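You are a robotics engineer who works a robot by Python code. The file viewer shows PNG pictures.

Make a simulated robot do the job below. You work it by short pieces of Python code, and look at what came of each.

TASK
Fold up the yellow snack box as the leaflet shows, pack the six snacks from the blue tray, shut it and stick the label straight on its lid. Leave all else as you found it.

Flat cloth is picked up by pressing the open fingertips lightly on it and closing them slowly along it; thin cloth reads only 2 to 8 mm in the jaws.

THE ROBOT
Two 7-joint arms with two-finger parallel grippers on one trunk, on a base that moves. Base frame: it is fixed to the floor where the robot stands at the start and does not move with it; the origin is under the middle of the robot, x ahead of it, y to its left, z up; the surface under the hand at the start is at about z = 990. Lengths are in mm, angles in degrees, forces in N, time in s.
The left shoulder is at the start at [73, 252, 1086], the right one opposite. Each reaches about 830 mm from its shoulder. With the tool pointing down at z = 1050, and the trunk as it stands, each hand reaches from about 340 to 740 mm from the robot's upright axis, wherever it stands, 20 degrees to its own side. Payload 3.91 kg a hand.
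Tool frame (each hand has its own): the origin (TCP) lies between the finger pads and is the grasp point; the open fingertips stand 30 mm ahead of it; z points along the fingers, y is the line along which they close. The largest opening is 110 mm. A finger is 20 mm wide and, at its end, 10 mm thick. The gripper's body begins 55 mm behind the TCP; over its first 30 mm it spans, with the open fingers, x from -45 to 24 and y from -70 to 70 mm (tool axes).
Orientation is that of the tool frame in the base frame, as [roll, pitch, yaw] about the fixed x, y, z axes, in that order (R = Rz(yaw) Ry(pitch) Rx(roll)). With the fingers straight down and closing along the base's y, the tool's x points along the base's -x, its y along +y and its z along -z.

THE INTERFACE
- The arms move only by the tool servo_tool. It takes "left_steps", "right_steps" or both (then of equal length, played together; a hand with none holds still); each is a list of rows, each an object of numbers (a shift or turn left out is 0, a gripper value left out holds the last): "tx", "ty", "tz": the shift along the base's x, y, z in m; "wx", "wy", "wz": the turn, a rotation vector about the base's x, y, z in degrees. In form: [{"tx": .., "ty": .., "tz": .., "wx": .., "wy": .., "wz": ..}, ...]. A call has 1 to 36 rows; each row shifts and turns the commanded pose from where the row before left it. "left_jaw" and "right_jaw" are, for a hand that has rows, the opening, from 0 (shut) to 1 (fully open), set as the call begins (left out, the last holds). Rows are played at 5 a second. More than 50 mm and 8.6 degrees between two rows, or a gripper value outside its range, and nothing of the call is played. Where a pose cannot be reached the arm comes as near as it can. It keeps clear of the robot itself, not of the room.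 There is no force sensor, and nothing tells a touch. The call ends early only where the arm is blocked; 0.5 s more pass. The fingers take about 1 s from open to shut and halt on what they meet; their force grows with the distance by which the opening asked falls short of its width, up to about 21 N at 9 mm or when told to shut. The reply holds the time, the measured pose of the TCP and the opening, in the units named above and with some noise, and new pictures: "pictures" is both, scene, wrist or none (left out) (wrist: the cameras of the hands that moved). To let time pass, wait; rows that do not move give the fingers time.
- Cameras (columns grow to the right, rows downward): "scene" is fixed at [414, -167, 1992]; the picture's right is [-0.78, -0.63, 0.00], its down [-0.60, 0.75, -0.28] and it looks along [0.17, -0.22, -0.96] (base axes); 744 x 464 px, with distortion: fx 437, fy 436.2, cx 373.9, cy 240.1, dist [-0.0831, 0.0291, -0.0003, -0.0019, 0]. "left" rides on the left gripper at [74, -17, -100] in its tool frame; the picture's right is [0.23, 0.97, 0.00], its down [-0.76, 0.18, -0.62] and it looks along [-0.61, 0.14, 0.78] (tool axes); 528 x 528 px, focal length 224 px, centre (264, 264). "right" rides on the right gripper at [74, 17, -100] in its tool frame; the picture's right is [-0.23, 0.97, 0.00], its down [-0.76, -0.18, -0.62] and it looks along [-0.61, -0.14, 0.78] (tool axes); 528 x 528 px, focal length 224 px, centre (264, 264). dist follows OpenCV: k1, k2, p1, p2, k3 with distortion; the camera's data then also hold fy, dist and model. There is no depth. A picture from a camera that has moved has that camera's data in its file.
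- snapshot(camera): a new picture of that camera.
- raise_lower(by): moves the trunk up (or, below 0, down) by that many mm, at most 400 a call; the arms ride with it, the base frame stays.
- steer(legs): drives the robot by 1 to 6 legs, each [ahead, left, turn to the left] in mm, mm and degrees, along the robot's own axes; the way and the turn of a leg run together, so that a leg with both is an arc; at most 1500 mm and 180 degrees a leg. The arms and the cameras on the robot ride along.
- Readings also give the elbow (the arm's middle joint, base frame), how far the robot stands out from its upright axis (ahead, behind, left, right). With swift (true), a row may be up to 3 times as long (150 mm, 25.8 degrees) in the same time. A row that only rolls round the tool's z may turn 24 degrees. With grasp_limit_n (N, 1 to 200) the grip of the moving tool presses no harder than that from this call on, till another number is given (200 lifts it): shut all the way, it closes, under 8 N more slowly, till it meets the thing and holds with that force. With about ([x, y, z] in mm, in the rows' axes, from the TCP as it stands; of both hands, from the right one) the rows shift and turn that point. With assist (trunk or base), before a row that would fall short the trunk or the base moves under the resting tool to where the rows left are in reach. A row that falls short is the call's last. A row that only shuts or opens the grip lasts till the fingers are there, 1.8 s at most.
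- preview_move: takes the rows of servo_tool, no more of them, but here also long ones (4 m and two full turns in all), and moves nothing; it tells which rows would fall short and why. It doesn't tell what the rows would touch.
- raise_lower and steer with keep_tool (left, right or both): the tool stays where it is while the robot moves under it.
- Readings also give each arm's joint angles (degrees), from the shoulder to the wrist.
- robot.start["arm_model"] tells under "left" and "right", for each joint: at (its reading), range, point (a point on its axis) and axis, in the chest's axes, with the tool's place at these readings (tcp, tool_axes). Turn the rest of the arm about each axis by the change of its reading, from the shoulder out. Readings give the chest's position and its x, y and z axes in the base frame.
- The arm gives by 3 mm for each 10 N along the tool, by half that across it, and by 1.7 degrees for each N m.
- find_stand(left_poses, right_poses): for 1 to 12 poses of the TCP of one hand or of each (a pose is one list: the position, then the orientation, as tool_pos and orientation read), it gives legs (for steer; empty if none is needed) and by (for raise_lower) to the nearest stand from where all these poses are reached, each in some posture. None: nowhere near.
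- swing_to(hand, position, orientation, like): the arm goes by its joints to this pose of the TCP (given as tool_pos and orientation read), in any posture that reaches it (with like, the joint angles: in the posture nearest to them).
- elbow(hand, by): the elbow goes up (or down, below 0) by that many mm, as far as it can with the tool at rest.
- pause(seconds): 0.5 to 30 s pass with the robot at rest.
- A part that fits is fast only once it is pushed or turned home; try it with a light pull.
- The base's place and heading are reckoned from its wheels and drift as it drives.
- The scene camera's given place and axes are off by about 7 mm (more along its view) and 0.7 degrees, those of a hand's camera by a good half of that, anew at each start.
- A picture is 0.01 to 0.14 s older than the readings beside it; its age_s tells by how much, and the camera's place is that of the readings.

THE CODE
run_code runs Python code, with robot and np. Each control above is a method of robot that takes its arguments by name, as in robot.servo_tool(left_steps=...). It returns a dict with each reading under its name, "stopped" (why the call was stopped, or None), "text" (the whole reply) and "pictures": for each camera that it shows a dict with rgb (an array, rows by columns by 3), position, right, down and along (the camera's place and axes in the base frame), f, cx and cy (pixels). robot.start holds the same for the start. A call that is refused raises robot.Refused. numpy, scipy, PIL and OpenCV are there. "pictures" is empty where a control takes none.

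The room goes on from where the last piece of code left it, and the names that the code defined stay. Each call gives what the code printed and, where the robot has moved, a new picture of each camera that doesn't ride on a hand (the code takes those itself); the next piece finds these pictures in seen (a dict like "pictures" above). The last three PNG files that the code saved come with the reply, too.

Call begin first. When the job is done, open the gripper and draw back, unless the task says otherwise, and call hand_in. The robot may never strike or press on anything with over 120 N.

Request:
begin()

```text
The code runs in /workdir/runs/start0.
clock: 0.0
left_tool_pos: [431.2, -35.4, 1228.6]
left_orientation: [180.0, 0.0, -179.9]
left_width: 110.1
left_joint angles: [154.1, 0.4, -74.3, 67.2, 117.5, -115.2, 77.8]
left_elbow: [345.0, 226.7, 1275.4]
right_tool_pos: [270.6, -418.5, 1130.9]
right_orientation: [-180.0, 0.0, 180.0]
right_width: 110.0
right_joint angles: [63.1, 137.0, -11.4, 125.1, 137.9, -88.8, 15.9]
right_elbow: [-29.2, -484.5, 1305.8]
trunk travel left (down, up): [-350.0, 164.0]
robot x, y, heading: [1.0, 1.7, 0.2]
stands out: [475.0, 306.0, 313.0, 559.0]
chest position: [54.7, -0.5, 1096.0]
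chest axes: [[0.8595, 0.0, -0.5112], [0.0, 1.0, 0.0], [0.5112, 0.0, 0.8595]]
at 0 s; pictures: scene
```

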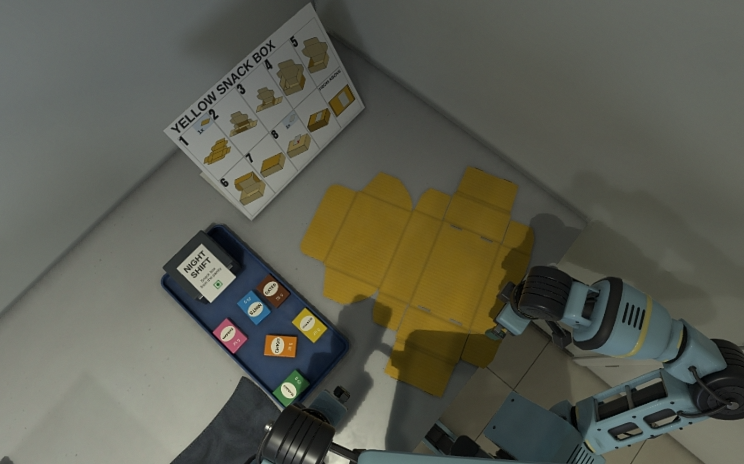

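```python
import numpy as np, cv2, json
from PIL import Image
print(robot.start.keys())
for k,v in robot.start.items():
    if k not in('pictures','text'): print(k,v)
def save(p,name,scale=1,crop=None):
    im=p['rgb'] if isinstance(p,dict) else p
    if crop: im=im[crop[1]:crop[3],crop[0]:crop[2]]
    im=Image.fromarray(np.asarray(im).astype(np.uint8))
    if scale!=1: im=im.resize((int(im.width*scale),int(im.height*scale)),Image.BICUBIC)
    im.save(name)
L=robot.snapshot(camera='left')['pictures']['left']
R=robot.snapshot(camera='right')['pictures']['right']
S=robot.start['pictures']['scene']
print({k:v for k,v in S.items() if k!='rgb'})
print({k:v for k,v in L.items() if k!='rgb'})
save(L,'l.png',1.5);save(R,'r.png',1.5);save(S,'s.png',5,(155,0,375,225))
```

```text
dict_keys(['stopped', 'text', 'clock', 'left_tool_pos', 'left_orientation', 'left_width', 'left_joint angles', 'left_elbow', 'right_tool_pos', 'right_orientation', 'right_width', 'right_joint angles', 'right_elbow', 'trunk travel left (down, up)', 'robot x, y, heading', 'stands out', 'chest position', 'chest axes', 'pictures', 'arm_model'])
stopped None
clock 0.0
left_tool_pos [431.2, -35.4, 1228.6]
left_orientation [180.0, 0.0, -179.9]
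left_width 110.1
left_joint angles [154.1, 0.4, -74.3, 67.2, 117.5, -115.2, 77.8]
left_elbow [345.0, 226.7, 1275.4]
right_tool_pos [270.6, -418.5, 1130.9]
right_orientation [-180.0, 0.0, 180.0]
right_width 110.0
right_joint angles [63.1, 137.0, -11.4, 125.1, 137.9, -88.8, 15.9]
right_elbow [-29.2, -484.5, 1305.8]
trunk travel left (down, up) [-350.0, 164.0]
robot x, y, heading [1.0, 1.7, 0.2]
stands out [475.0, 306.0, 313.0, 559.0]
chest position [54.7, -0.5, 1096.0]
chest axes [[0.8595, 0.0, -0.5112], [0.0, 1.0, 0.0], [0.5112, 0.0, 0.8595]]
arm_model {'left': {'at': [154.11, 0.41, -74.3, 67.22, 117.51, -115.17, 77.84], 'range': [[-66.0, 170.0], [-23.0, 147.0], [-147.0, 147.0], [2.0, 144.0], [-164.0, 164.0], [-115.0, 115.0], [-172.0, 172.0]], 'point': [[20.0, 182.0, 0.0], [20.0, 252.0, 0.0], [63.6, 252.7, 89.8], [158.1, 225.5, 303.1], [167.8, 149.9, 372.1], [156.8, -34.9, 468.8], [184.9, -34.9, 421.6]], 'axis': [[0.0, -1.0, 0.0], [-0.8997, 0.0, 0.4366], [-0.4366, -0.0072, -0.8996], [0.867, -0.2706, -0.4185], [0.0526, 0.8847, -0.4631], [-0.84, -0.2115, -0.4996], [-0.5111, -0.0004, 0.8595]], 'slides': [False, False, False, False, False, False, False], 'tcp': [253.9, -34.8, 305.5], 'tool_axes': [[-0.8595, -0.0009, -0.5111], [-0.001, 1.0, -0.0002], [0.5111, 0.0004, -0.8595]]}, 'right': {'at': [63.09, 137.04, -11.43, 125.14, 137.9, -88.82, 15.88], 'range': [[-66.0, 170.0], [-23.0, 147.0], [-147.0, 147.0], [2.0, 144.0], [-164.0, 164.0], [-115.0, 115.0], [-172.0, 172.0]], 'point': [[20.0, -182.0, 0.0], [20.0, -252.0, 0.0], [-45.2, -320.0, 33.1], [-180.3, -483.1, 134.6], [-104.3, -475.5, 203.4], [70.6, -418.3, 302.4], [98.7, -418.3, 255.2]], 'axis': [[0.0, -1.0, 0.0], [-0.4527, 0.0, -0.8917], [-0.6526, -0.6815, 0.3313], [-0.5059, 0.7173, 0.479], [0.8369, 0.2736, 0.4741], [0.2352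, -0.9618, 0.1399], [0.5113, 0.0, -0.8594]], 'slides': [False, False, False, False, False, False, False], 'tcp': [167.7, -418.3, 139.2], 'tool_axes': [[-0.8594, 0.0, -0.5113], [-0.0001, 1.0, 0.0], [0.5113, 0.0, -0.8594]]}}
{'position': array([ 414., -167., 1992.]), 'right': array([-0.7782, -0.628 ,  0.    ]), 'down': array([-0.6032,  0.7476, -0.2779]), 'along': array([ 0.1745, -0.2163, -0.9606]), 'f': 437.0, 'cx': 373.9, 'cy': 240.1, 'fy': 436.2, 'dist': array([-0.0831,  0.0291, -0.0003, -0.0019,  0.    ]), 'model': 'radial', 'age_s': 0.043}
{'position': array([ 357.2,  -52.3, 1329.8]), 'right': array([-2.283e-01,  9.736e-01,  5.000e-04]), 'down': array([0.7622, 0.1785, 0.6223]), 'along': array([ 0.6058,  0.1424, -0.7828]), 'f': 224.5, 'cx': 264.0, 'cy': 264.0, 'age_s': 0.029}
at 0 s; pictures: l.png, r.png, s.png
```

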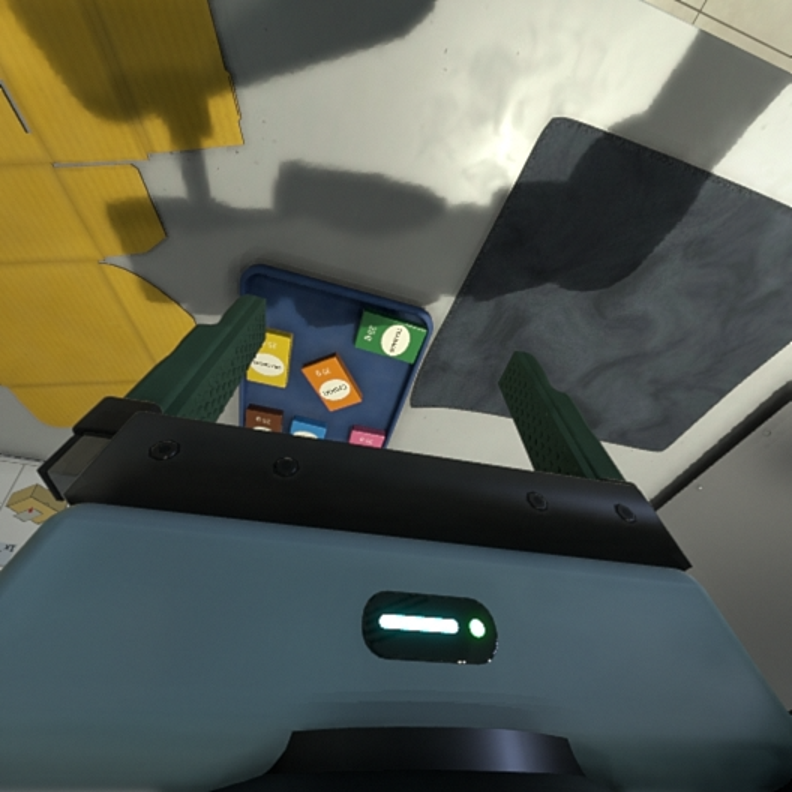

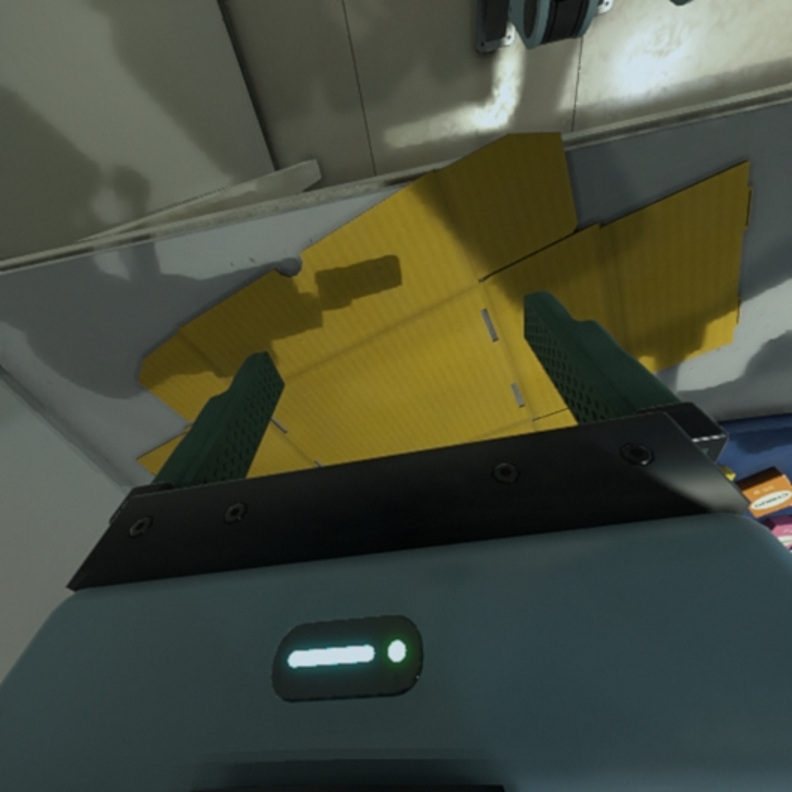

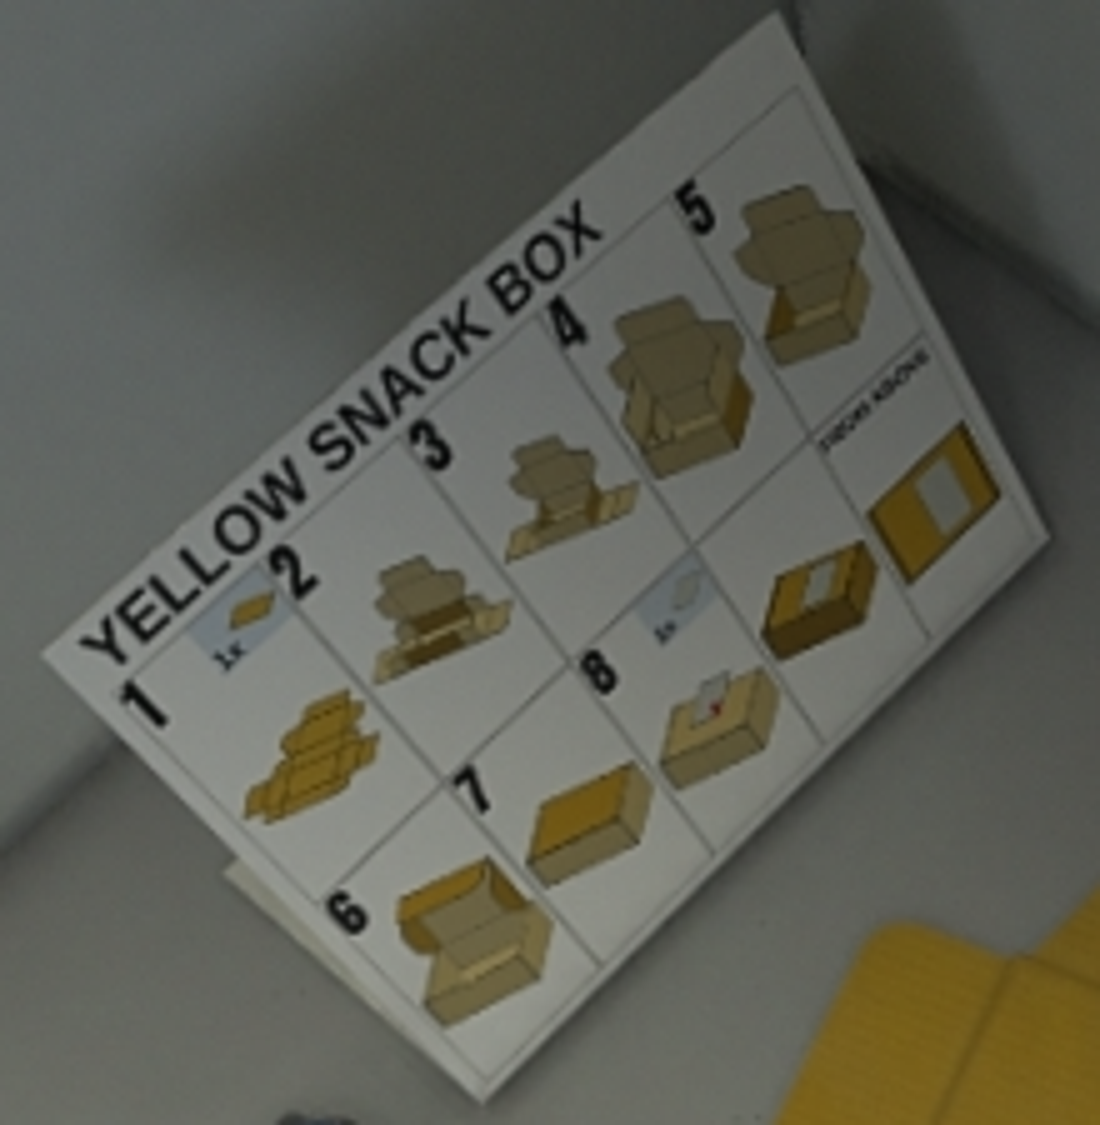

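```python
from scipy.spatial.transform import Rotation as Rot
def proj(p,X):
    X=np.asarray(X,float); d=X-p['position']
    x=d@p['right'];y=d@p['down'];z=d@p['along']
    z=np.where(z<1e-3,1e-3,z)
    x=x/z;y=y/z
    if 'dist' in p:
        k1,k2,p1,p2,k3=p['dist'];r2=x*x+y*y
        f=1+k1*r2+k2*r2**2+k3*r2**3
        x,y=x*f+2*p1*x*y+p2*(r2+2*x*x), y*f+p1*(r2+2*y*y)+2*p2*x*y
    return np.stack([p['cx']+p['f']*x,p['cy']+p.get('fy',p['f'])*y],-1)
def ray(p,u,v):
    x=(u-p['cx'])/p['f'];y=(v-p['cy'])/p.get('fy',p['f'])
    if 'dist' in p:
        K=np.array([[p['f'],0,p['cx']],[0,p.get('fy',p['f']),p['cy']],[0,0,1]])
        x,y=cv2.undistortPoints(np.array([[[u,v]]],float),K,np.array(p['dist'],float))[0,0]
    d=p['along']+x*p['right']+y*p['down']
    return d/np.linalg.norm(d)
def hit(p,u,v,z):
    d=ray(p,u,v);return p['position']+d*(z-p['position'][2])/d[2]
def tri(obs):
    A=np.zeros((3,3));b=np.zeros(3)
    for p,u,v in obs:
        d=ray(p,u,v);M=np.eye(3)-np.outer(d,d);A+=M;b+=M@p['position']
    X=np.linalg.solve(A,b)
    return X,[np.round(proj(p,X)-[u,v],1) for p,u,v in obs]
def ortho(p,name,z,x0,x1,y0,y1,s=1.0,grid=50,gain=1.0):
    # up = +x, left=+y
    xs=x1-np.arange(int((x1-x0)*s))/s; ys=y1-np.arange(int((y1-y0)*s))/s
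    X,Y=np.meshgrid(xs,ys,indexing='ij')
    uv=proj(p,np.stack([X,Y,np.full_like(X,z)],-1)).astype(np.float32)
    im=cv2.remap(np.asarray(p['rgb']).astype(np.uint8),uv[...,0],uv[...,1],cv2.INTER_CUBIC)
    im=np.clip(im.astype(float)*gain,0,255).astype(np.uint8)
    if grid:
        ov=im.copy()
        for x in np.arange(np.ceil(x0/grid)*grid,x1,grid):
            r=int(round((x1-x)*s));cv2.line(ov,(0,r),(im.shape[1],r),(0,255,255),1)
        for y in np.arange(np.ceil(y0/grid)*grid,y1,grid):
            c=int(round((y1-y)*s));cv2.line(ov,(c,0),(c,im.shape[0]),(0,255,255),1)
        im=cv2.addWeighted(ov,0.25,im,0.75,0)
        for x in np.arange(np.ceil(x0/grid)*grid,x1,grid):
            r=int(round((x1-x)*s));cv2.putText(im,str(int(x)),(2,r-2),0,0.4,(255,0,0),1)
        for y in np.arange(np.ceil(y0/grid)*grid,y1,grid):
            c=int(round((y1-y)*s));cv2.putText(im,str(int(y)),(c+2,12),0,0.4,(255,0,0),1)
    if name: Image.fromarray(im).save(name)
    return im
ortho(S,'o.png',990,100,1100,-900,400,1.0,gain=1.5);
```

```text
at 0 s; pictures: o.png
```

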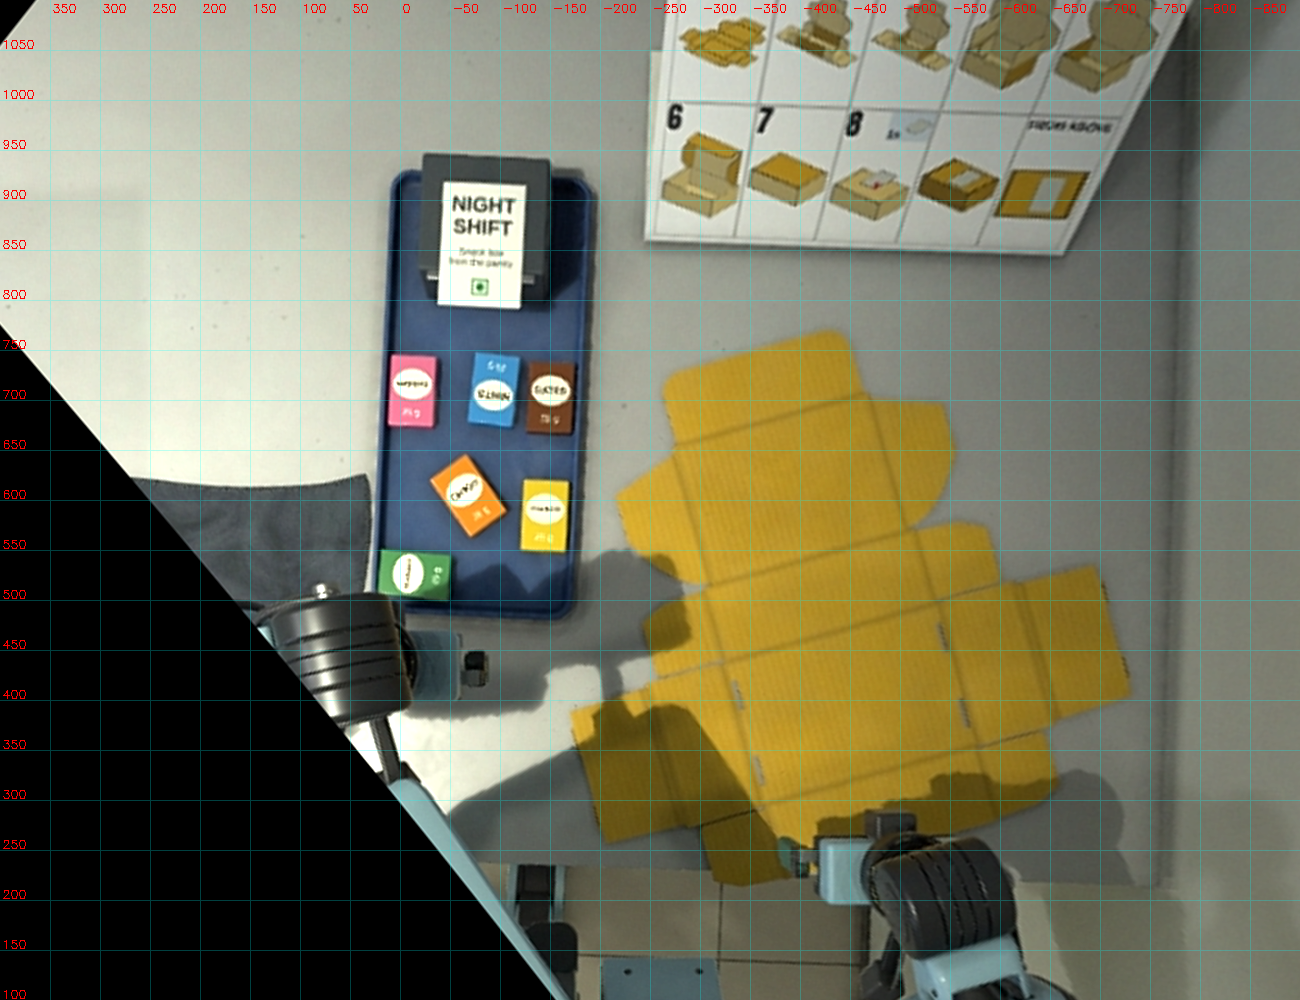

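```python
import time,datetime
ST=dict(robot.start)
def upd(r):
    for k,v in r.items():
        if k not in('pictures','text'): ST[k]=v
    return r
def Rm(o): return Rot.from_euler('xyz',o,degrees=True).as_matrix()
def eul(R): return Rot.from_matrix(R).as_euler('xyz',degrees=True)
def pose(h): return np.array(ST[h+'_tool_pos'],float),Rm(ST[h+'_orientation'])
def Rx(a): return Rot.from_euler('x',a,degrees=True).as_matrix()
def Ry(a): return Rot.from_euler('y',a,degrees=True).as_matrix()
def Rz(a): return Rot.from_euler('z',a,degrees=True).as_matrix()
RD=Rm([180,0,180])
def frame(z,x=None,y=None):
    z=np.array(z,float);z/=np.linalg.norm(z)
    if x is not None:
        x=np.array(x,float);x-=z*(x@z);x/=np.linalg.norm(x);y=np.cross(z,x)
    else:
        y=np.array(y,float);y-=z*(y@z);y/=np.linalg.norm(y);x=np.cross(y,z)
    return np.stack([x,y,z],1)
def row(p0,R0,p1,R1):
    t=(p1-p0)/1000;w=Rot.from_matrix(R1@R0.T).as_rotvec(degrees=True)
    return dict(tx=float(t[0]),ty=float(t[1]),tz=float(t[2]),wx=float(w[0]),wy=float(w[1]),wz=float(w[2]))
def show():
    for h in('left','right'):
        print(h,ST[h+'_tool_pos'],ST[h+'_orientation'],'w',ST[h+'_width'],'q',ST[h+'_joint angles'],'elb',ST[h+'_elbow'])
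    print('base',ST['robot x, y, heading'],'out',ST['stands out'],'chest',ST['chest position'],'trunk',ST['trunk travel left (down, up)'],'clock',ST['clock'])
p0,R0=pose('right')
Rl=RD@Ry(0)
Rl=Ry(-35)@RD
print(Rl[:,2])
r=robot.preview_move(right_steps=[row(p0,R0,np.array([400,-450,1250.]),R0),row(np.array([400,-450,1250.]),R0,np.array([740,-480,1200.]),Rl)])
print(r['text'])
```

```text
[ 5.73576436e-01  1.22464680e-16 -8.19152044e-01]
right hand would fall short: row 2 (row 2: joint 2 at its end (1 is at the shoulder); short by 46.0 mm and 4.0 degrees; no clear posture reaches the last pose from here; it does with the base 100.0 mm ahead and 0.0 to the left; it does with the tool turned by [0.0, -30.0, 0.0] degrees about the base axes; with assist the robot looks for a place from which the rows are in reach)
at 0 s; pictures: scene
```

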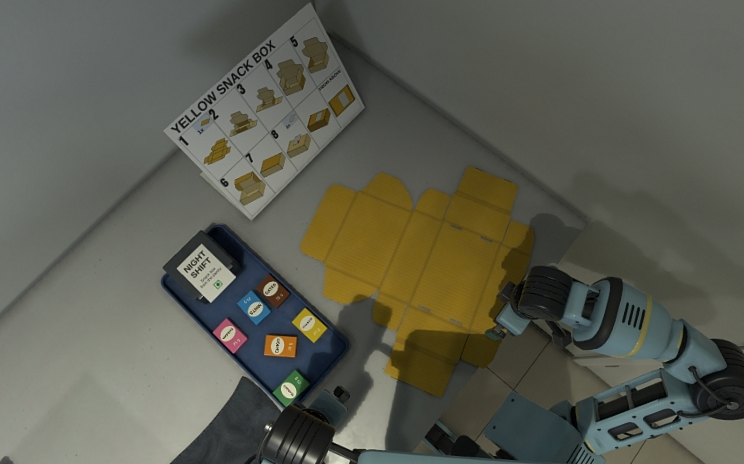

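```python
from scipy.spatial.transform import Slerp
CMD={h:pose(h) for h in('left','right')}
def sync(h=None):
    for k in ([h] if h else ['left','right']): CMD[k]=pose(k)
def nseg(a,b,ds,da):
    d=np.linalg.norm(b[0]-a[0]);an=np.degrees(Rot.from_matrix(b[1]@a[1].T).magnitude())
    return max(1,int(np.ceil(max(d/ds,an/da)-1e-6)))
def interp(a,b,n):
    rv=Rot.from_matrix(b[1]@a[1].T).as_rotvec()
    return [(a[0]+(b[0]-a[0])*i/n,Rot.from_rotvec(rv*i/n).as_matrix()@a[1]) for i in range(1,n+1)]
def norm_wp(h,wps):
    if wps is None: return None
    if isinstance(wps,tuple): wps=[wps]
    out=[];cur=CMD[h]
    for p,R in wps:
        cur=(cur[0] if p is None else np.array(p,float),cur[1] if R is None else np.array(R,float));out.append(cur)
    return out
def plan(left=None,right=None,ds=40,da=7.5):
    W={h:norm_wp(h,w) for h,w in(('left',left),('right',right)) if w is not None}
    n=max(len(w) for w in W.values())
    for h in W: W[h]=[CMD[h]]+W[h]+[W[h][-1]]*(n-len(W[h]))
    P={h:[CMD[h]] for h in W}
    for i in range(n):
        k=max(nseg(W[h][i],W[h][i+1],ds,da) for h in W)
        for h in W: P[h]+=interp(W[h][i],W[h][i+1],k)
    return P
PIC={}
def go(left=None,right=None,ds=40,da=7.5,lj=None,rj=None,pics=None,quiet=False,**kw):
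    if left is None and lj is not None: left=(None,None)
    if right is None and rj is not None: right=(None,None)
    P=plan(left,right,ds,da);N=len(next(iter(P.values())))-1
    i=0
    while i<N:
        j=min(N,i+36);a=dict(kw)
        for h in P: a[h+'_steps']=[row(*P[h][k],*P[h][k+1]) for k in range(i,j)]
        if i==0:
            if lj is not None:a['left_jaw']=float(lj)/110
            if rj is not None:a['right_jaw']=float(rj)/110
        if j==N and pics:a['pictures']=pics
        r=upd(robot.servo_tool(**a));PIC.update(r['pictures'])
        if r['stopped']:
            print('STOPPED',r['stopped']);print(r['text']);sync();raise RuntimeError('stopped')
        for h in P: CMD[h]=P[h][j]
        i=j
        for h in P:
            e=pose(h)[0]-CMD[h][0];ea=np.degrees(Rot.from_matrix(pose(h)[1]@CMD[h][1].T).magnitude())
            if 'short' in r['text'] : print(r['text']);sync();raise RuntimeError('short')
            if not quiet and j==N: print(h,np.round(pose(h)[0],1),'err',np.round(e,1),round(ea,1),'w',ST[h+'_width'],'q',np.round(ST[h+'_joint angles']).astype(int).tolist())
    return r
def prev(left=None,right=None):
    a={}
    for h,w in(('left',left),('right',right)):
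        if w is None: continue
        W=[CMD[h]]+norm_wp(h,w);a[h+'_steps']=[row(*W[i],*W[i+1]) for i in range(len(W)-1)]
    r=robot.preview_move(**a);print(r['text']);return r
def snap(c):
    r=robot.snapshot(camera=c);PIC.update(r['pictures']);return r['pictures'][c]
Rl=Ry(-45)@RD
prev(right=[([400,-450,1230],RD),([660,-450,1200],Rl)])
r=go(right=[([400,-450,1230],RD),([660,-450,1200],Rl)],pics='wrist');print(r['text'])
A1=PIC['right'];Image.fromarray(A1['rgb'][:330][::-1,::-1]).resize((528*3,330*3),Image.BICUBIC).save('r.png')
```

```text
every row is in reach
right [ 662.  -450.1 1199.8] err [ 2.  -0.1 -0.2] 0.2 w 110.0 q [0, 137, 31, 72, 122, -50, 10]
clock: 2.9
left_tool_pos: [431.3, -35.5, 1228.7]
left_orientation: [180.0, 0.0, -179.9]
left_width: 110.1
left_joint angles: [154.2, 0.4, -74.3, 67.2, 117.5, -115.2, 77.8]
left_elbow: [349.2, 228.0, 1278.8]
right_tool_pos: [662.0, -450.1, 1199.8]
right_orientation: [-179.8, 45.0, -179.7]
right_width: 110.0
right_joint angles: [0.5, 136.7, 31.2, 71.6, 122.0, -50.2, 10.5]
right_elbow: [225.4, -469.5, 1293.2]
right joints allow a turn about the tool's z of: [170.0, -180.0]
trunk travel left (down, up): [-350.0, 164.0]
robot x, y, heading: [1.0, 1.7, 0.2]
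stands out: [690.0, 306.0, 313.0, 546.0]
chest position: [54.8, -0.6, 1095.7]
chest axes: [[0.8593, 0.0, -0.5115], [0.0, 1.0, 0.0001], [0.5115, -0.0001, 0.8593]]
at 3 s; pictures: scene, r.png
```

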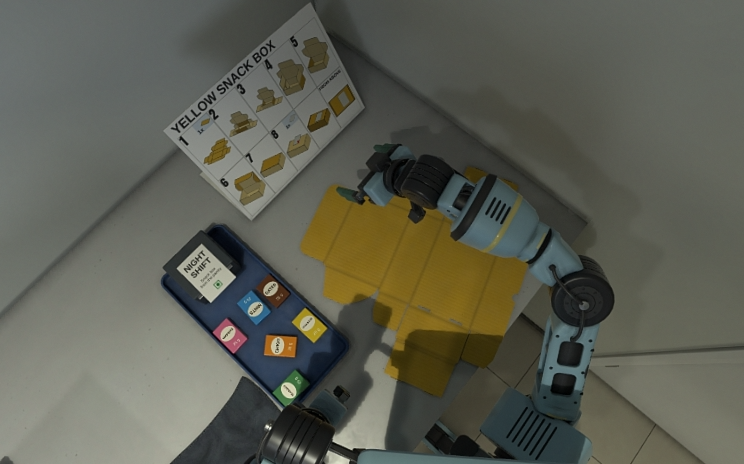

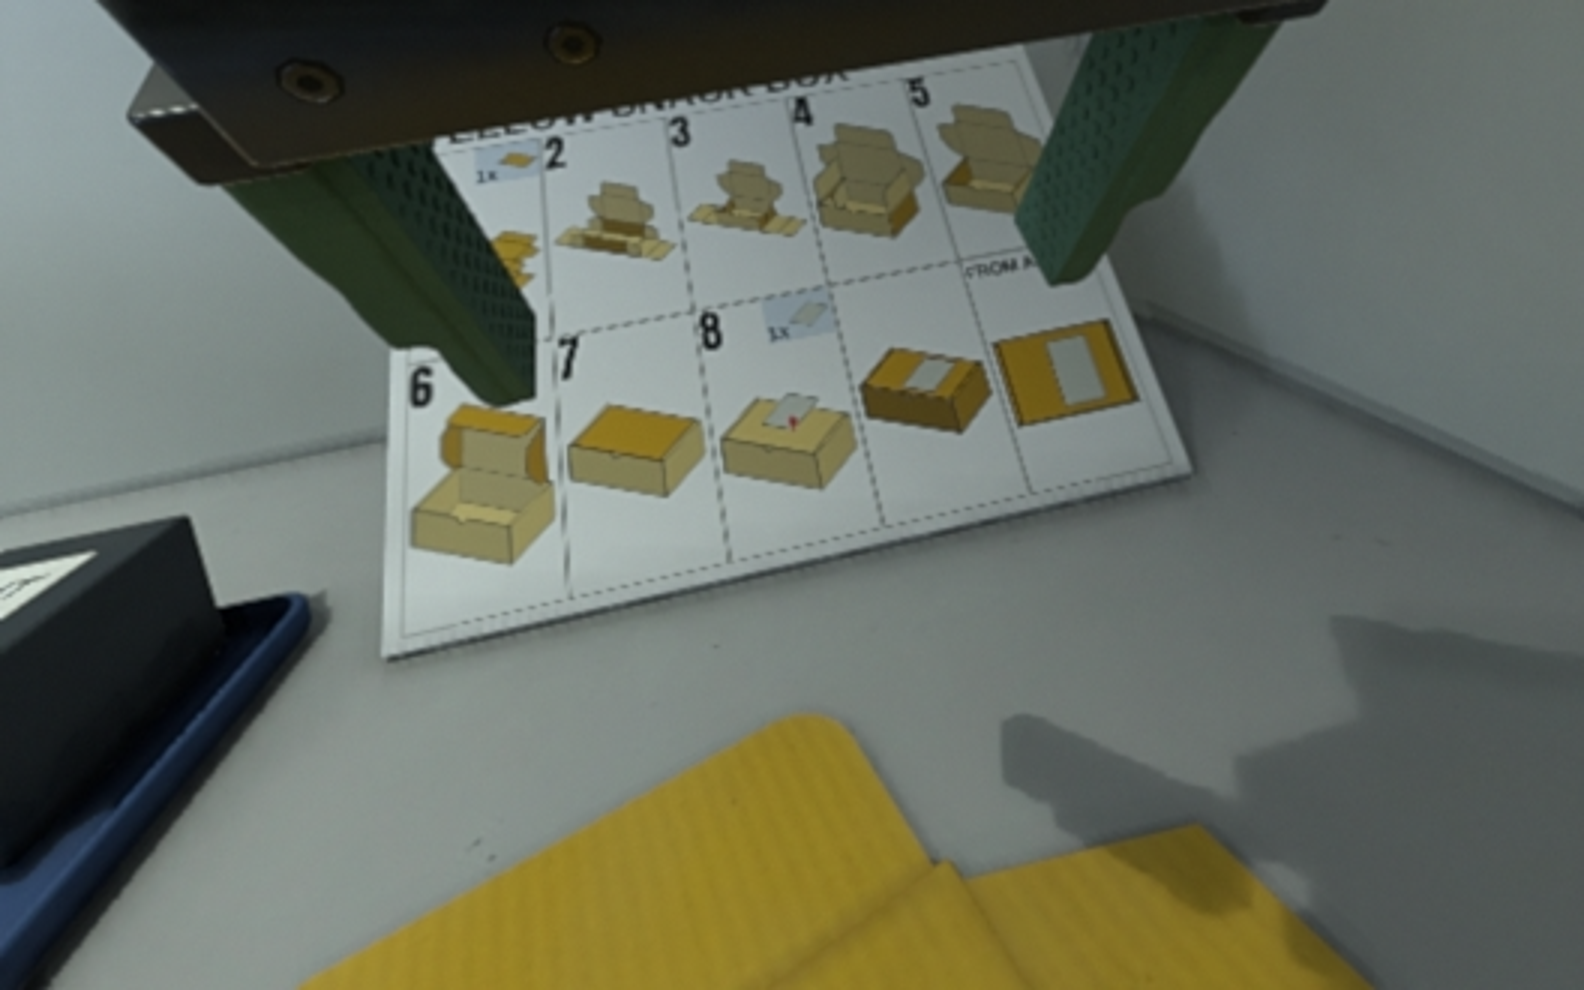

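```python
def uvf(a,b): return (527-(a+.5)/3+.5,329-(b+.5)/3+.5)
for s,h in(((252,220),(384,657)),((365,108),(1192,473)),((311,3),(1022,47))):
    print(tri([(S,*s),(A1,*uvf(*h))]))
Rl=Ry(-55)@RD
prev(right=[([790,-480,1220],Rl)])
```

```text
(array([ 860.71009653, -249.36650279,  993.64156741]), [array([-0.1, -2. ]), array([ 3.2, -3.3])])
(array([ 835.69575752, -657.1457684 , 1002.61713684]), [array([ 1. , -0.4]), array([ 2. , -0.2])])
(array([ 997.82770729, -677.47743325, 1236.68084835]), [array([ 1.8, -0.9]), array([ 2. , -0.8])])
right hand would fall short: row 1 (row 1: joint 2 at its end (1 is at the shoulder); short by 21.0 mm and 1.0 degrees; the last pose is in reach with the trunk moved by 50.0 mm; with assist the robot looks for a place from which the rows are in reach)
at 3 s; pictures: scene
```

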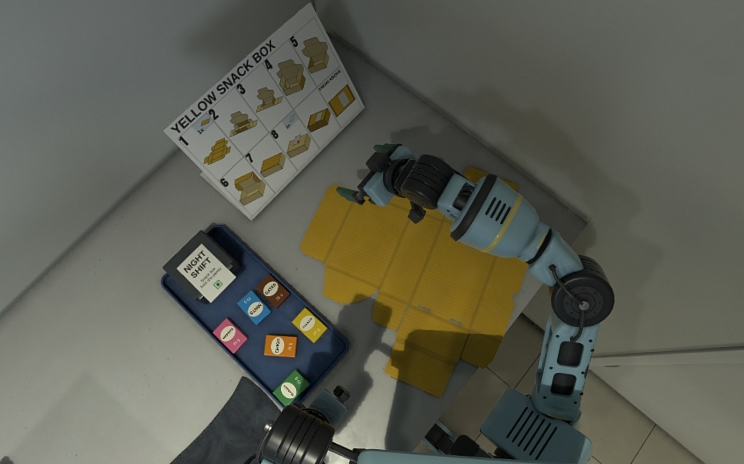

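```python
Rl=Ry(-62)@RD
r=prev(right=[([810,-480,1190],Rl)])
if 'every row' in r['text']:
    go(right=[([810,-480,1190],Rl)],pics='wrist')
    A2=PIC['right'];Image.fromarray(A2['rgb'][60:330,80:450][::-1,::-1]).resize((370*4,270*4),Image.BICUBIC).save('r.png')
```

```text
right hand would fall short: row 1 (row 1: joint 2 at its end (1 is at the shoulder); short by 8.0 mm and 1.0 degrees; another posture of the arm reaches the last pose; with assist the robot looks for a place from which the rows are in reach)
at 3 s; pictures: scene
```

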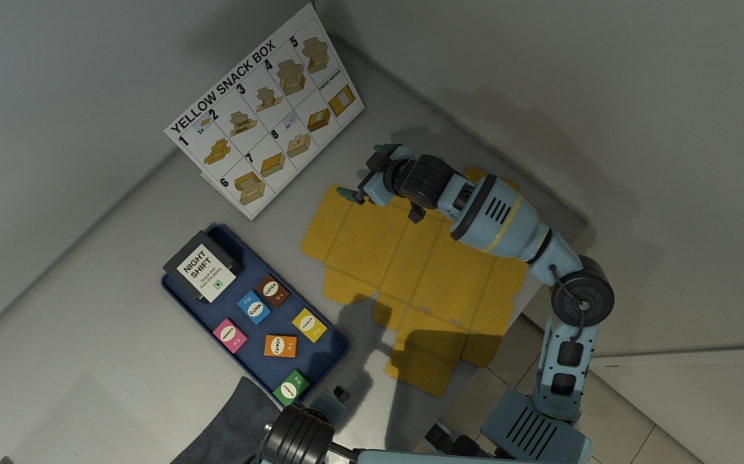

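```python
Rl=Ry(-62)@RD
go(right=[([790,-480,1190],Rl)],pics='wrist')
A2=PIC['right'];Image.fromarray(A2['rgb'][60:330,80:450][::-1,::-1]).resize((370*4,270*4),Image.BICUBIC).save('r.png')
go(right=[([790,-380,1170],Rl)],pics='wrist')
A3=PIC['right'];Image.fromarray(A3['rgb'][60:330,80:450][::-1,::-1]).resize((370*4,270*4),Image.BICUBIC).save('r2.png')
```

```text
right [ 791.7 -481.5 1188.2] err [ 1.7 -1.5 -1.8] 0.2 w 110.0 q [-28, 144, 49, 37, 130, -37, -10]
right [ 787.2 -380.1 1170.7] err [-2.8 -0.1  0.7] 0.2 w 110.0 q [-22, 146, 45, 59, 104, -30, 25]
at 5 s; pictures: scene, r.png, r2.png
```

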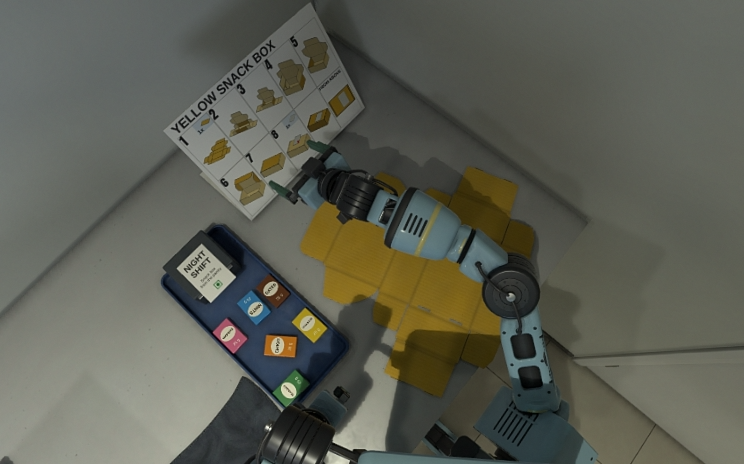

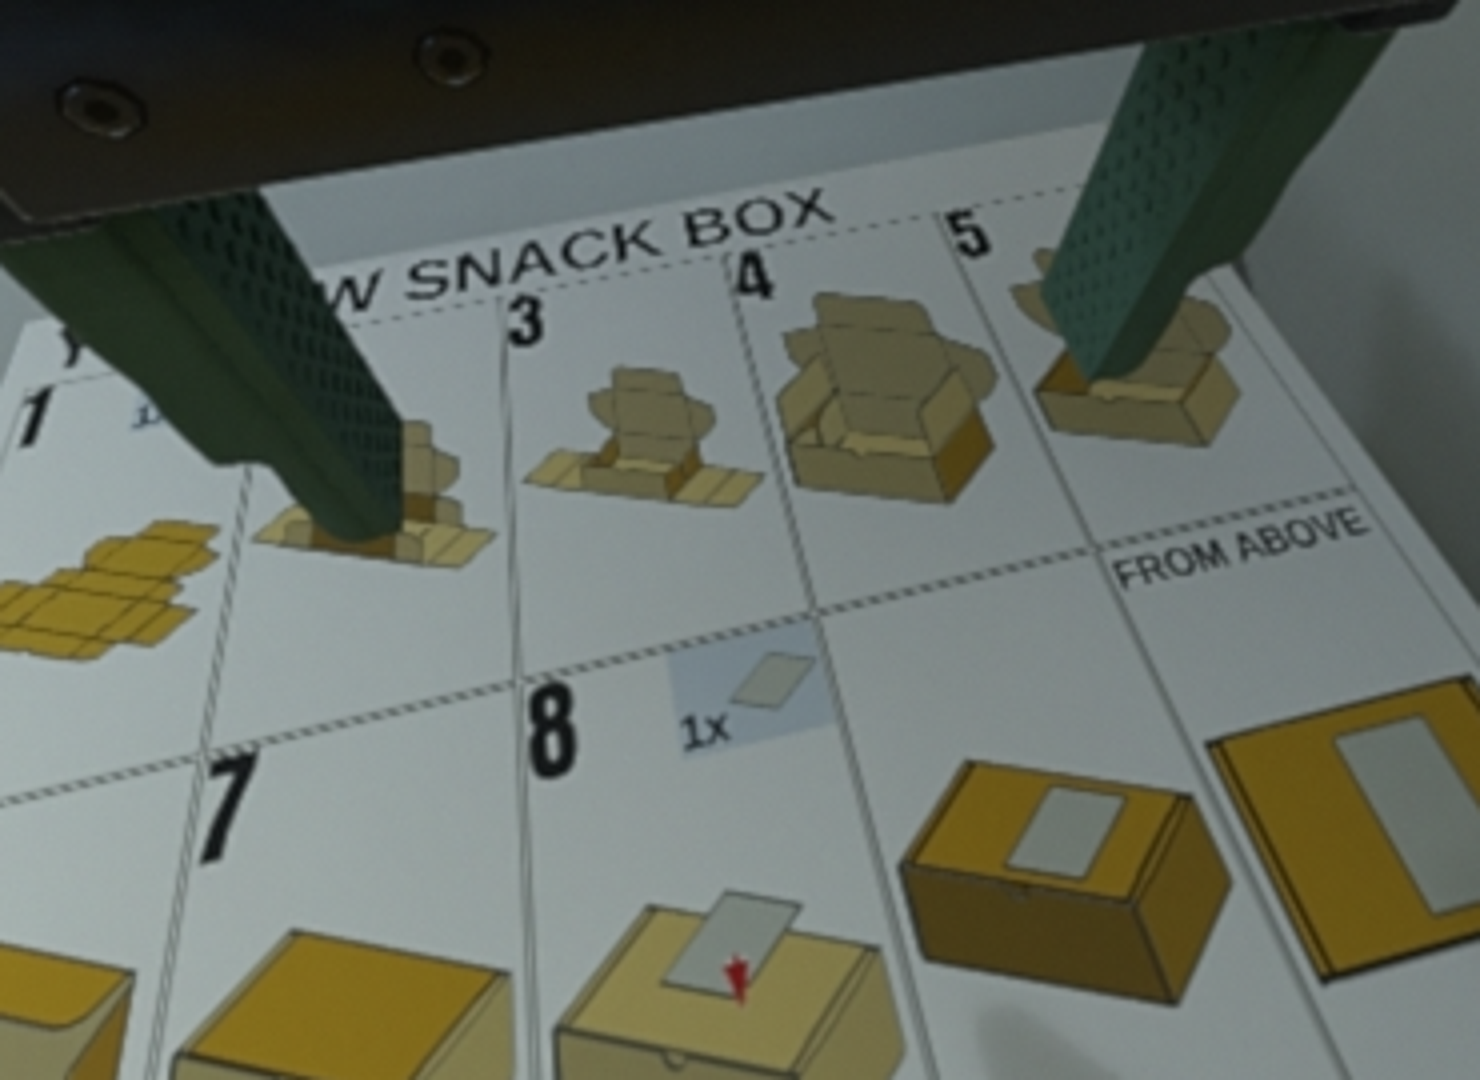

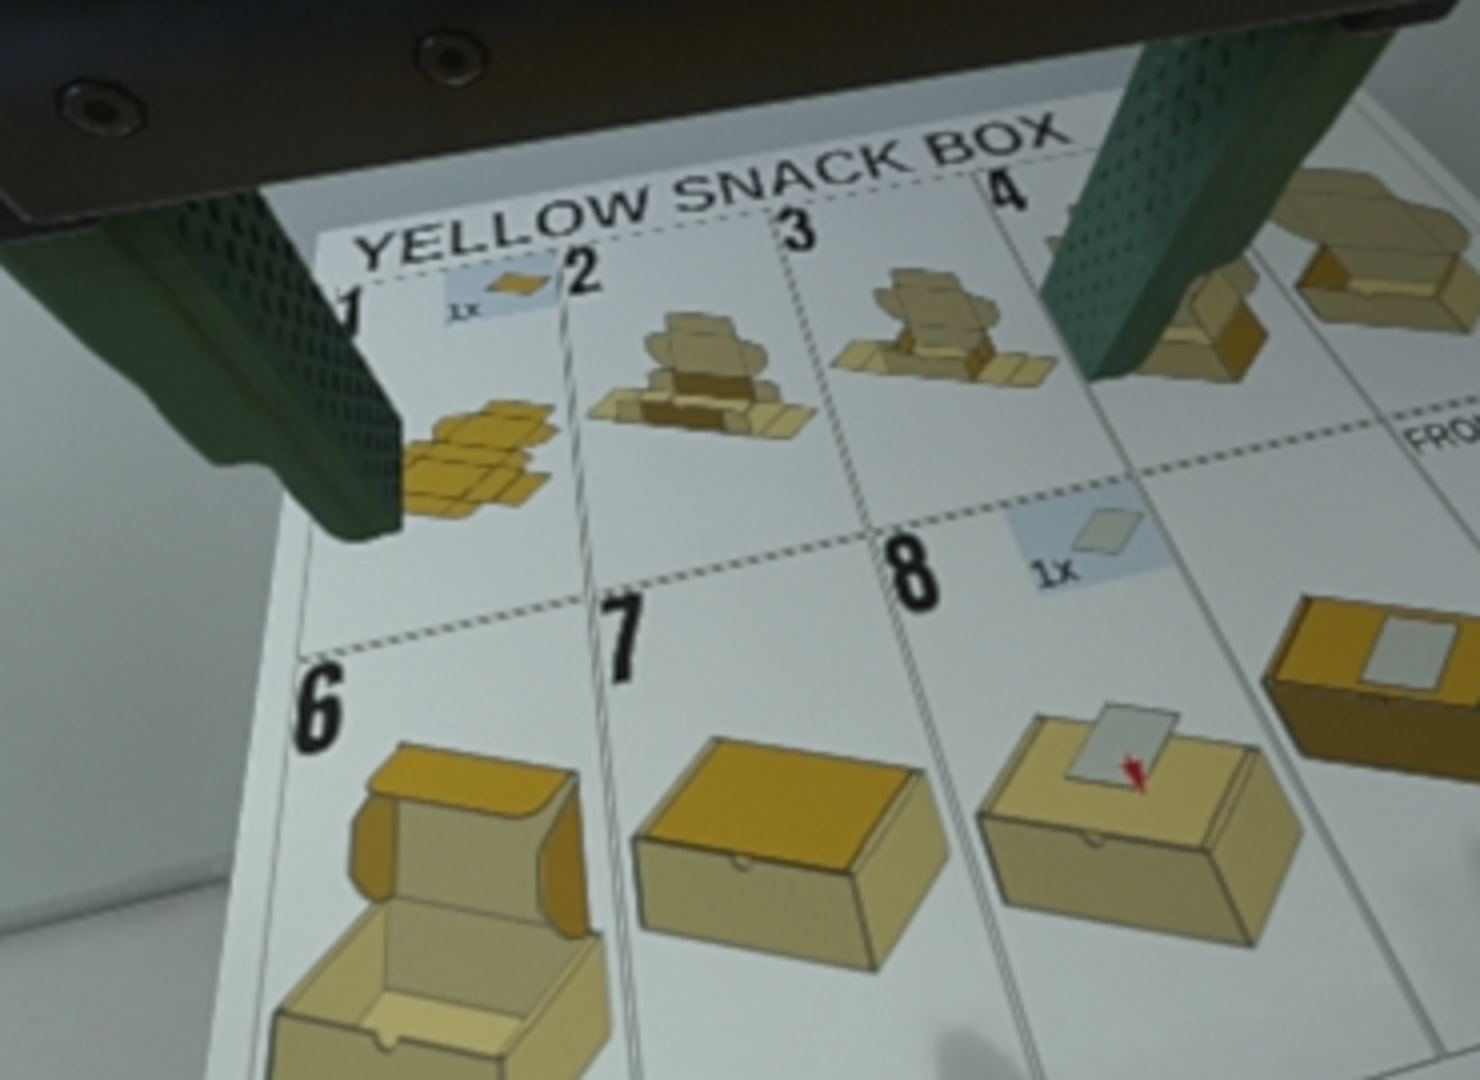

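```python
go(right=[([770,-570,1130],Ry(-55)@RD)],pics='wrist')
A4=PIC['right']
P0=np.array([860.7,-249.4,993.6]);P1=np.array([835.7,-657.1,996]);P2=np.array([997.8,-677.5,1236.7])
def planeview(p,O,ex,ey,w,h,s,name,gain=1.5):
    a,b=np.meshgrid(np.arange(int(w*s))/s,np.arange(int(h*s))/s)
    uv=proj(p,O+a[...,None]*ex+b[...,None]*ey).astype(np.float32)
    im=cv2.remap(np.asarray(p['rgb']).astype(np.uint8),uv[...,0],uv[...,1],cv2.INTER_CUBIC)
    im=np.clip(im*float(gain),0,255).astype(np.uint8)
    if name:Image.fromarray(im).save(name)
    return im
ex=(P1-P0)/np.linalg.norm(P1-P0);ey=P1-P2;ey-=ex*(ey@ex);ey/=np.linalg.norm(ey)
planeview(A4,P1-ex*260-ey*290,ex,ey,280,290,4,'r.png');
```

```text
clock: 7.0
left_tool_pos: [431.0, -35.5, 1228.8]
left_orientation: [180.0, 0.0, -179.9]
left_width: 110.1
left_joint angles: [154.1, 0.4, -74.3, 67.3, 117.5, -115.1, 77.9]
left_elbow: [347.6, 224.3, 1276.3]
right_tool_pos: [772.2, -561.8, 1130.0]
right_orientation: [-179.7, 55.3, -179.6]
right_width: 110.0
right_joint angles: [-40.9, 144.2, 69.9, 15.5, 125.8, -51.0, -28.0]
right_elbow: [348.6, -423.0, 1165.7]
right hand out of reach, approached as far as the arm can: row 5 (row 5: joint 2 at its end (1 is at the shoulder); short by 8.0 mm and 0.0 degrees)
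right joints allow a turn about the tool's z of: [200.0, -140.0]
trunk travel left (down, up): [-350.0, 164.0]
robot x, y, heading: [1.0, 1.7, 0.2]
stands out: [802.0, 306.0, 313.0, 632.0]
chest position: [54.9, 0.5, 1095.9]
chest axes: [[0.8598, -0.0001, -0.5107], [0.0001, 1.0, 0.0], [0.5107, -0.0001, 0.8598]]
Traceback (most recent call last):
  File "code8", line 2, in <module>
    go(right=[([770,-570,1130],Ry(-55)@RD)],pics='wrist')
    ~~^^^^^^^^^^^^^^^^^^^^^^^^^^^^^^^^^^^^^^^^^^^^^^^^^^^
  File "code4", line 48, in go
    if 'short' in r['text'] : print(r['text']);sync();raise RuntimeError('short')
                                                      ^^^^^^^^^^^^^^^^^^^^^^^^^^^
RuntimeError: short
at 7 s; pictures: scene
```

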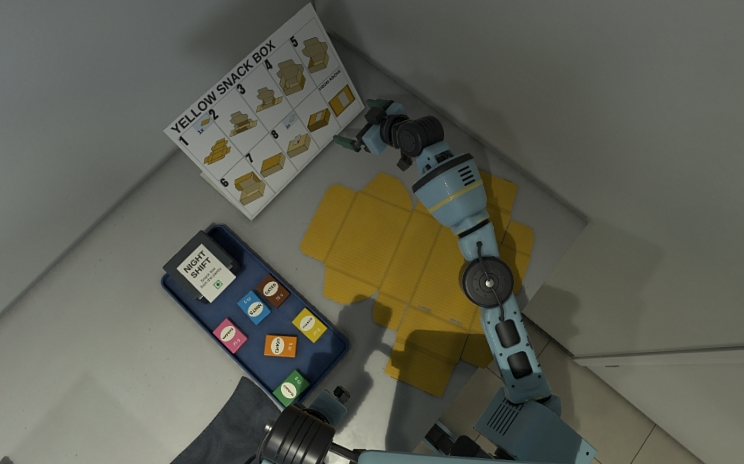

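```python
A4=snap('right')
P0=np.array([860.7,-249.4,993.6]);P1=np.array([835.7,-657.1,996]);P2=np.array([997.8,-677.5,1236.7])
def planeview(p,O,ex,ey,w,h,s,name,gain=1.5):
    a,b=np.meshgrid(np.arange(int(w*s))/s,np.arange(int(h*s))/s)
    uv=proj(p,O+a[...,None]*ex+b[...,None]*ey).astype(np.float32)
    im=cv2.remap(np.asarray(p['rgb']).astype(np.uint8),uv[...,0],uv[...,1],cv2.INTER_CUBIC)
    im=np.clip(im*float(gain),0,255).astype(np.uint8)
    if name:Image.fromarray(im).save(name)
    return im
ex=(P1-P0)/np.linalg.norm(P1-P0);ey=P1-P2;ey-=ex*(ey@ex);ey/=np.linalg.norm(ey)
planeview(A4,P1-ex*260-ey*290,ex,ey,280,290,4,'r.png');
```

```text
at 7 s; pictures: r.png
```

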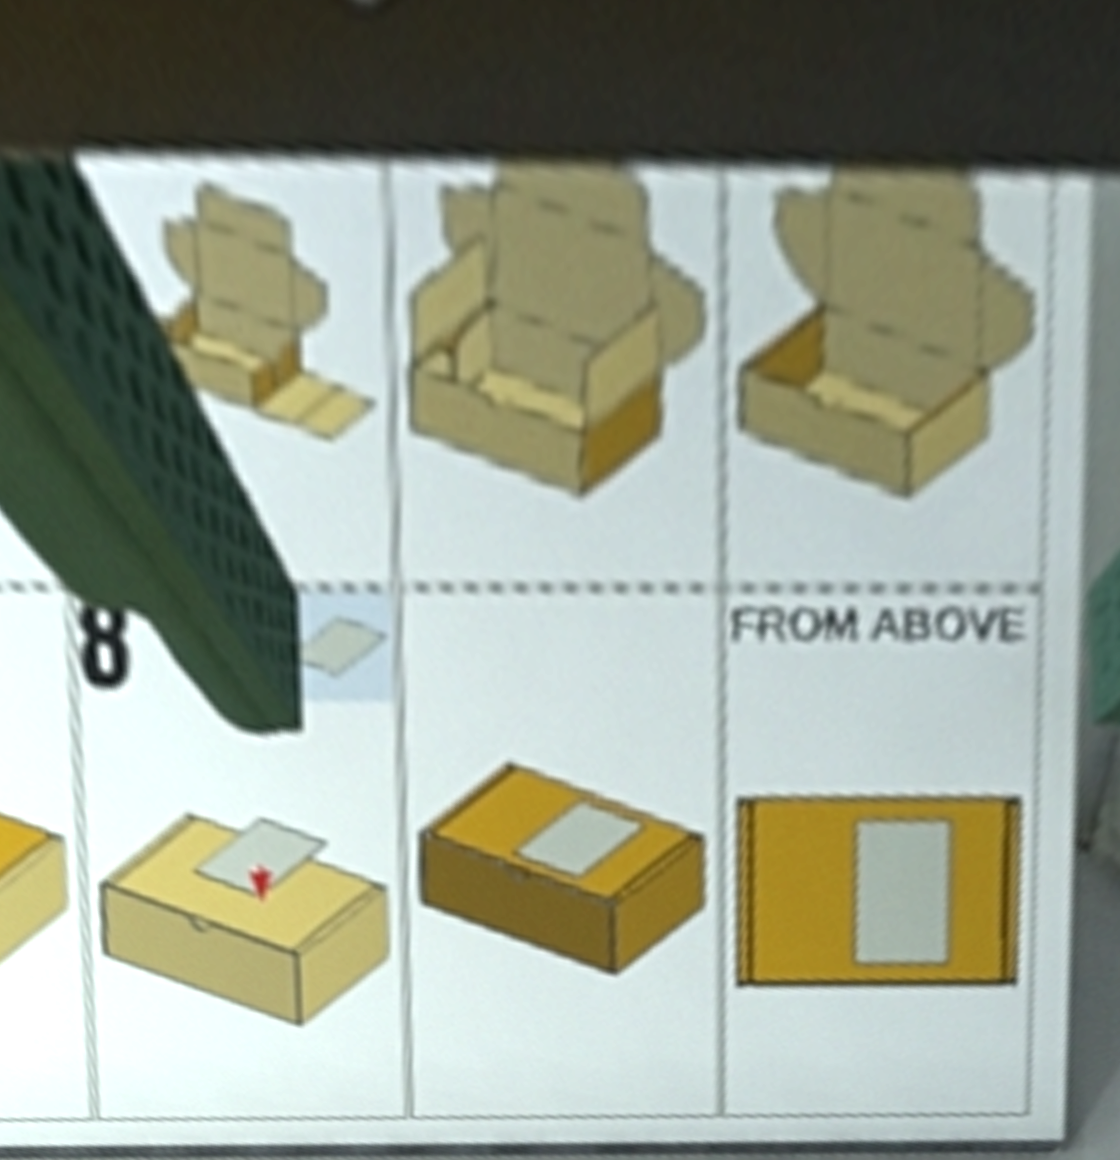

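```python
SV=[]
def sv(h,p,R,name=None):
    go(**{h:[(p,R)]});robot.pause(seconds=0.5);pic=snap(h);upd(robot.pause(seconds=0.5));pic['pose']=pose(h);pic['hand']=h;SV.append(pic);return pic
go(right=[([680,-480,1200],Ry(-40)@RD)])
sv('right',[600,-430,1180],Ry(-10)@RD)
sv('right',[480,-560,1150],RD)
sv('right',[450,-340,1150],RD)
for i,p in enumerate(SV): ortho(p,f'o{i}.png',993,180,820,-780,-120,1.6,gain=1.2)
```

```text
right [ 678.9 -479.2 1199.9] err [-1.1  0.8 -0.1] 0.2 w 110.0 q [-15, 134, 55, 56, 111, -66, 5]
right [ 597.8 -430.6 1181.6] err [-2.2 -0.6  1.6] 0.4 w 110.0 q [-12, 140, 52, 55, 120, -96, 8]
right [ 477.4 -562.6 1151.5] err [-2.6 -2.6  1.5] 0.3 w 110.0 q [-1, 120, 46, 66, 110, -108, -1]
right [ 448.6 -339.3 1147.7] err [-1.4  0.7 -2.3] 0.4 w 110.0 q [6, 130, 46, 99, 128, -97, 36]
at 17 s; pictures: scene, o0.png, o1.png, o2.png
```

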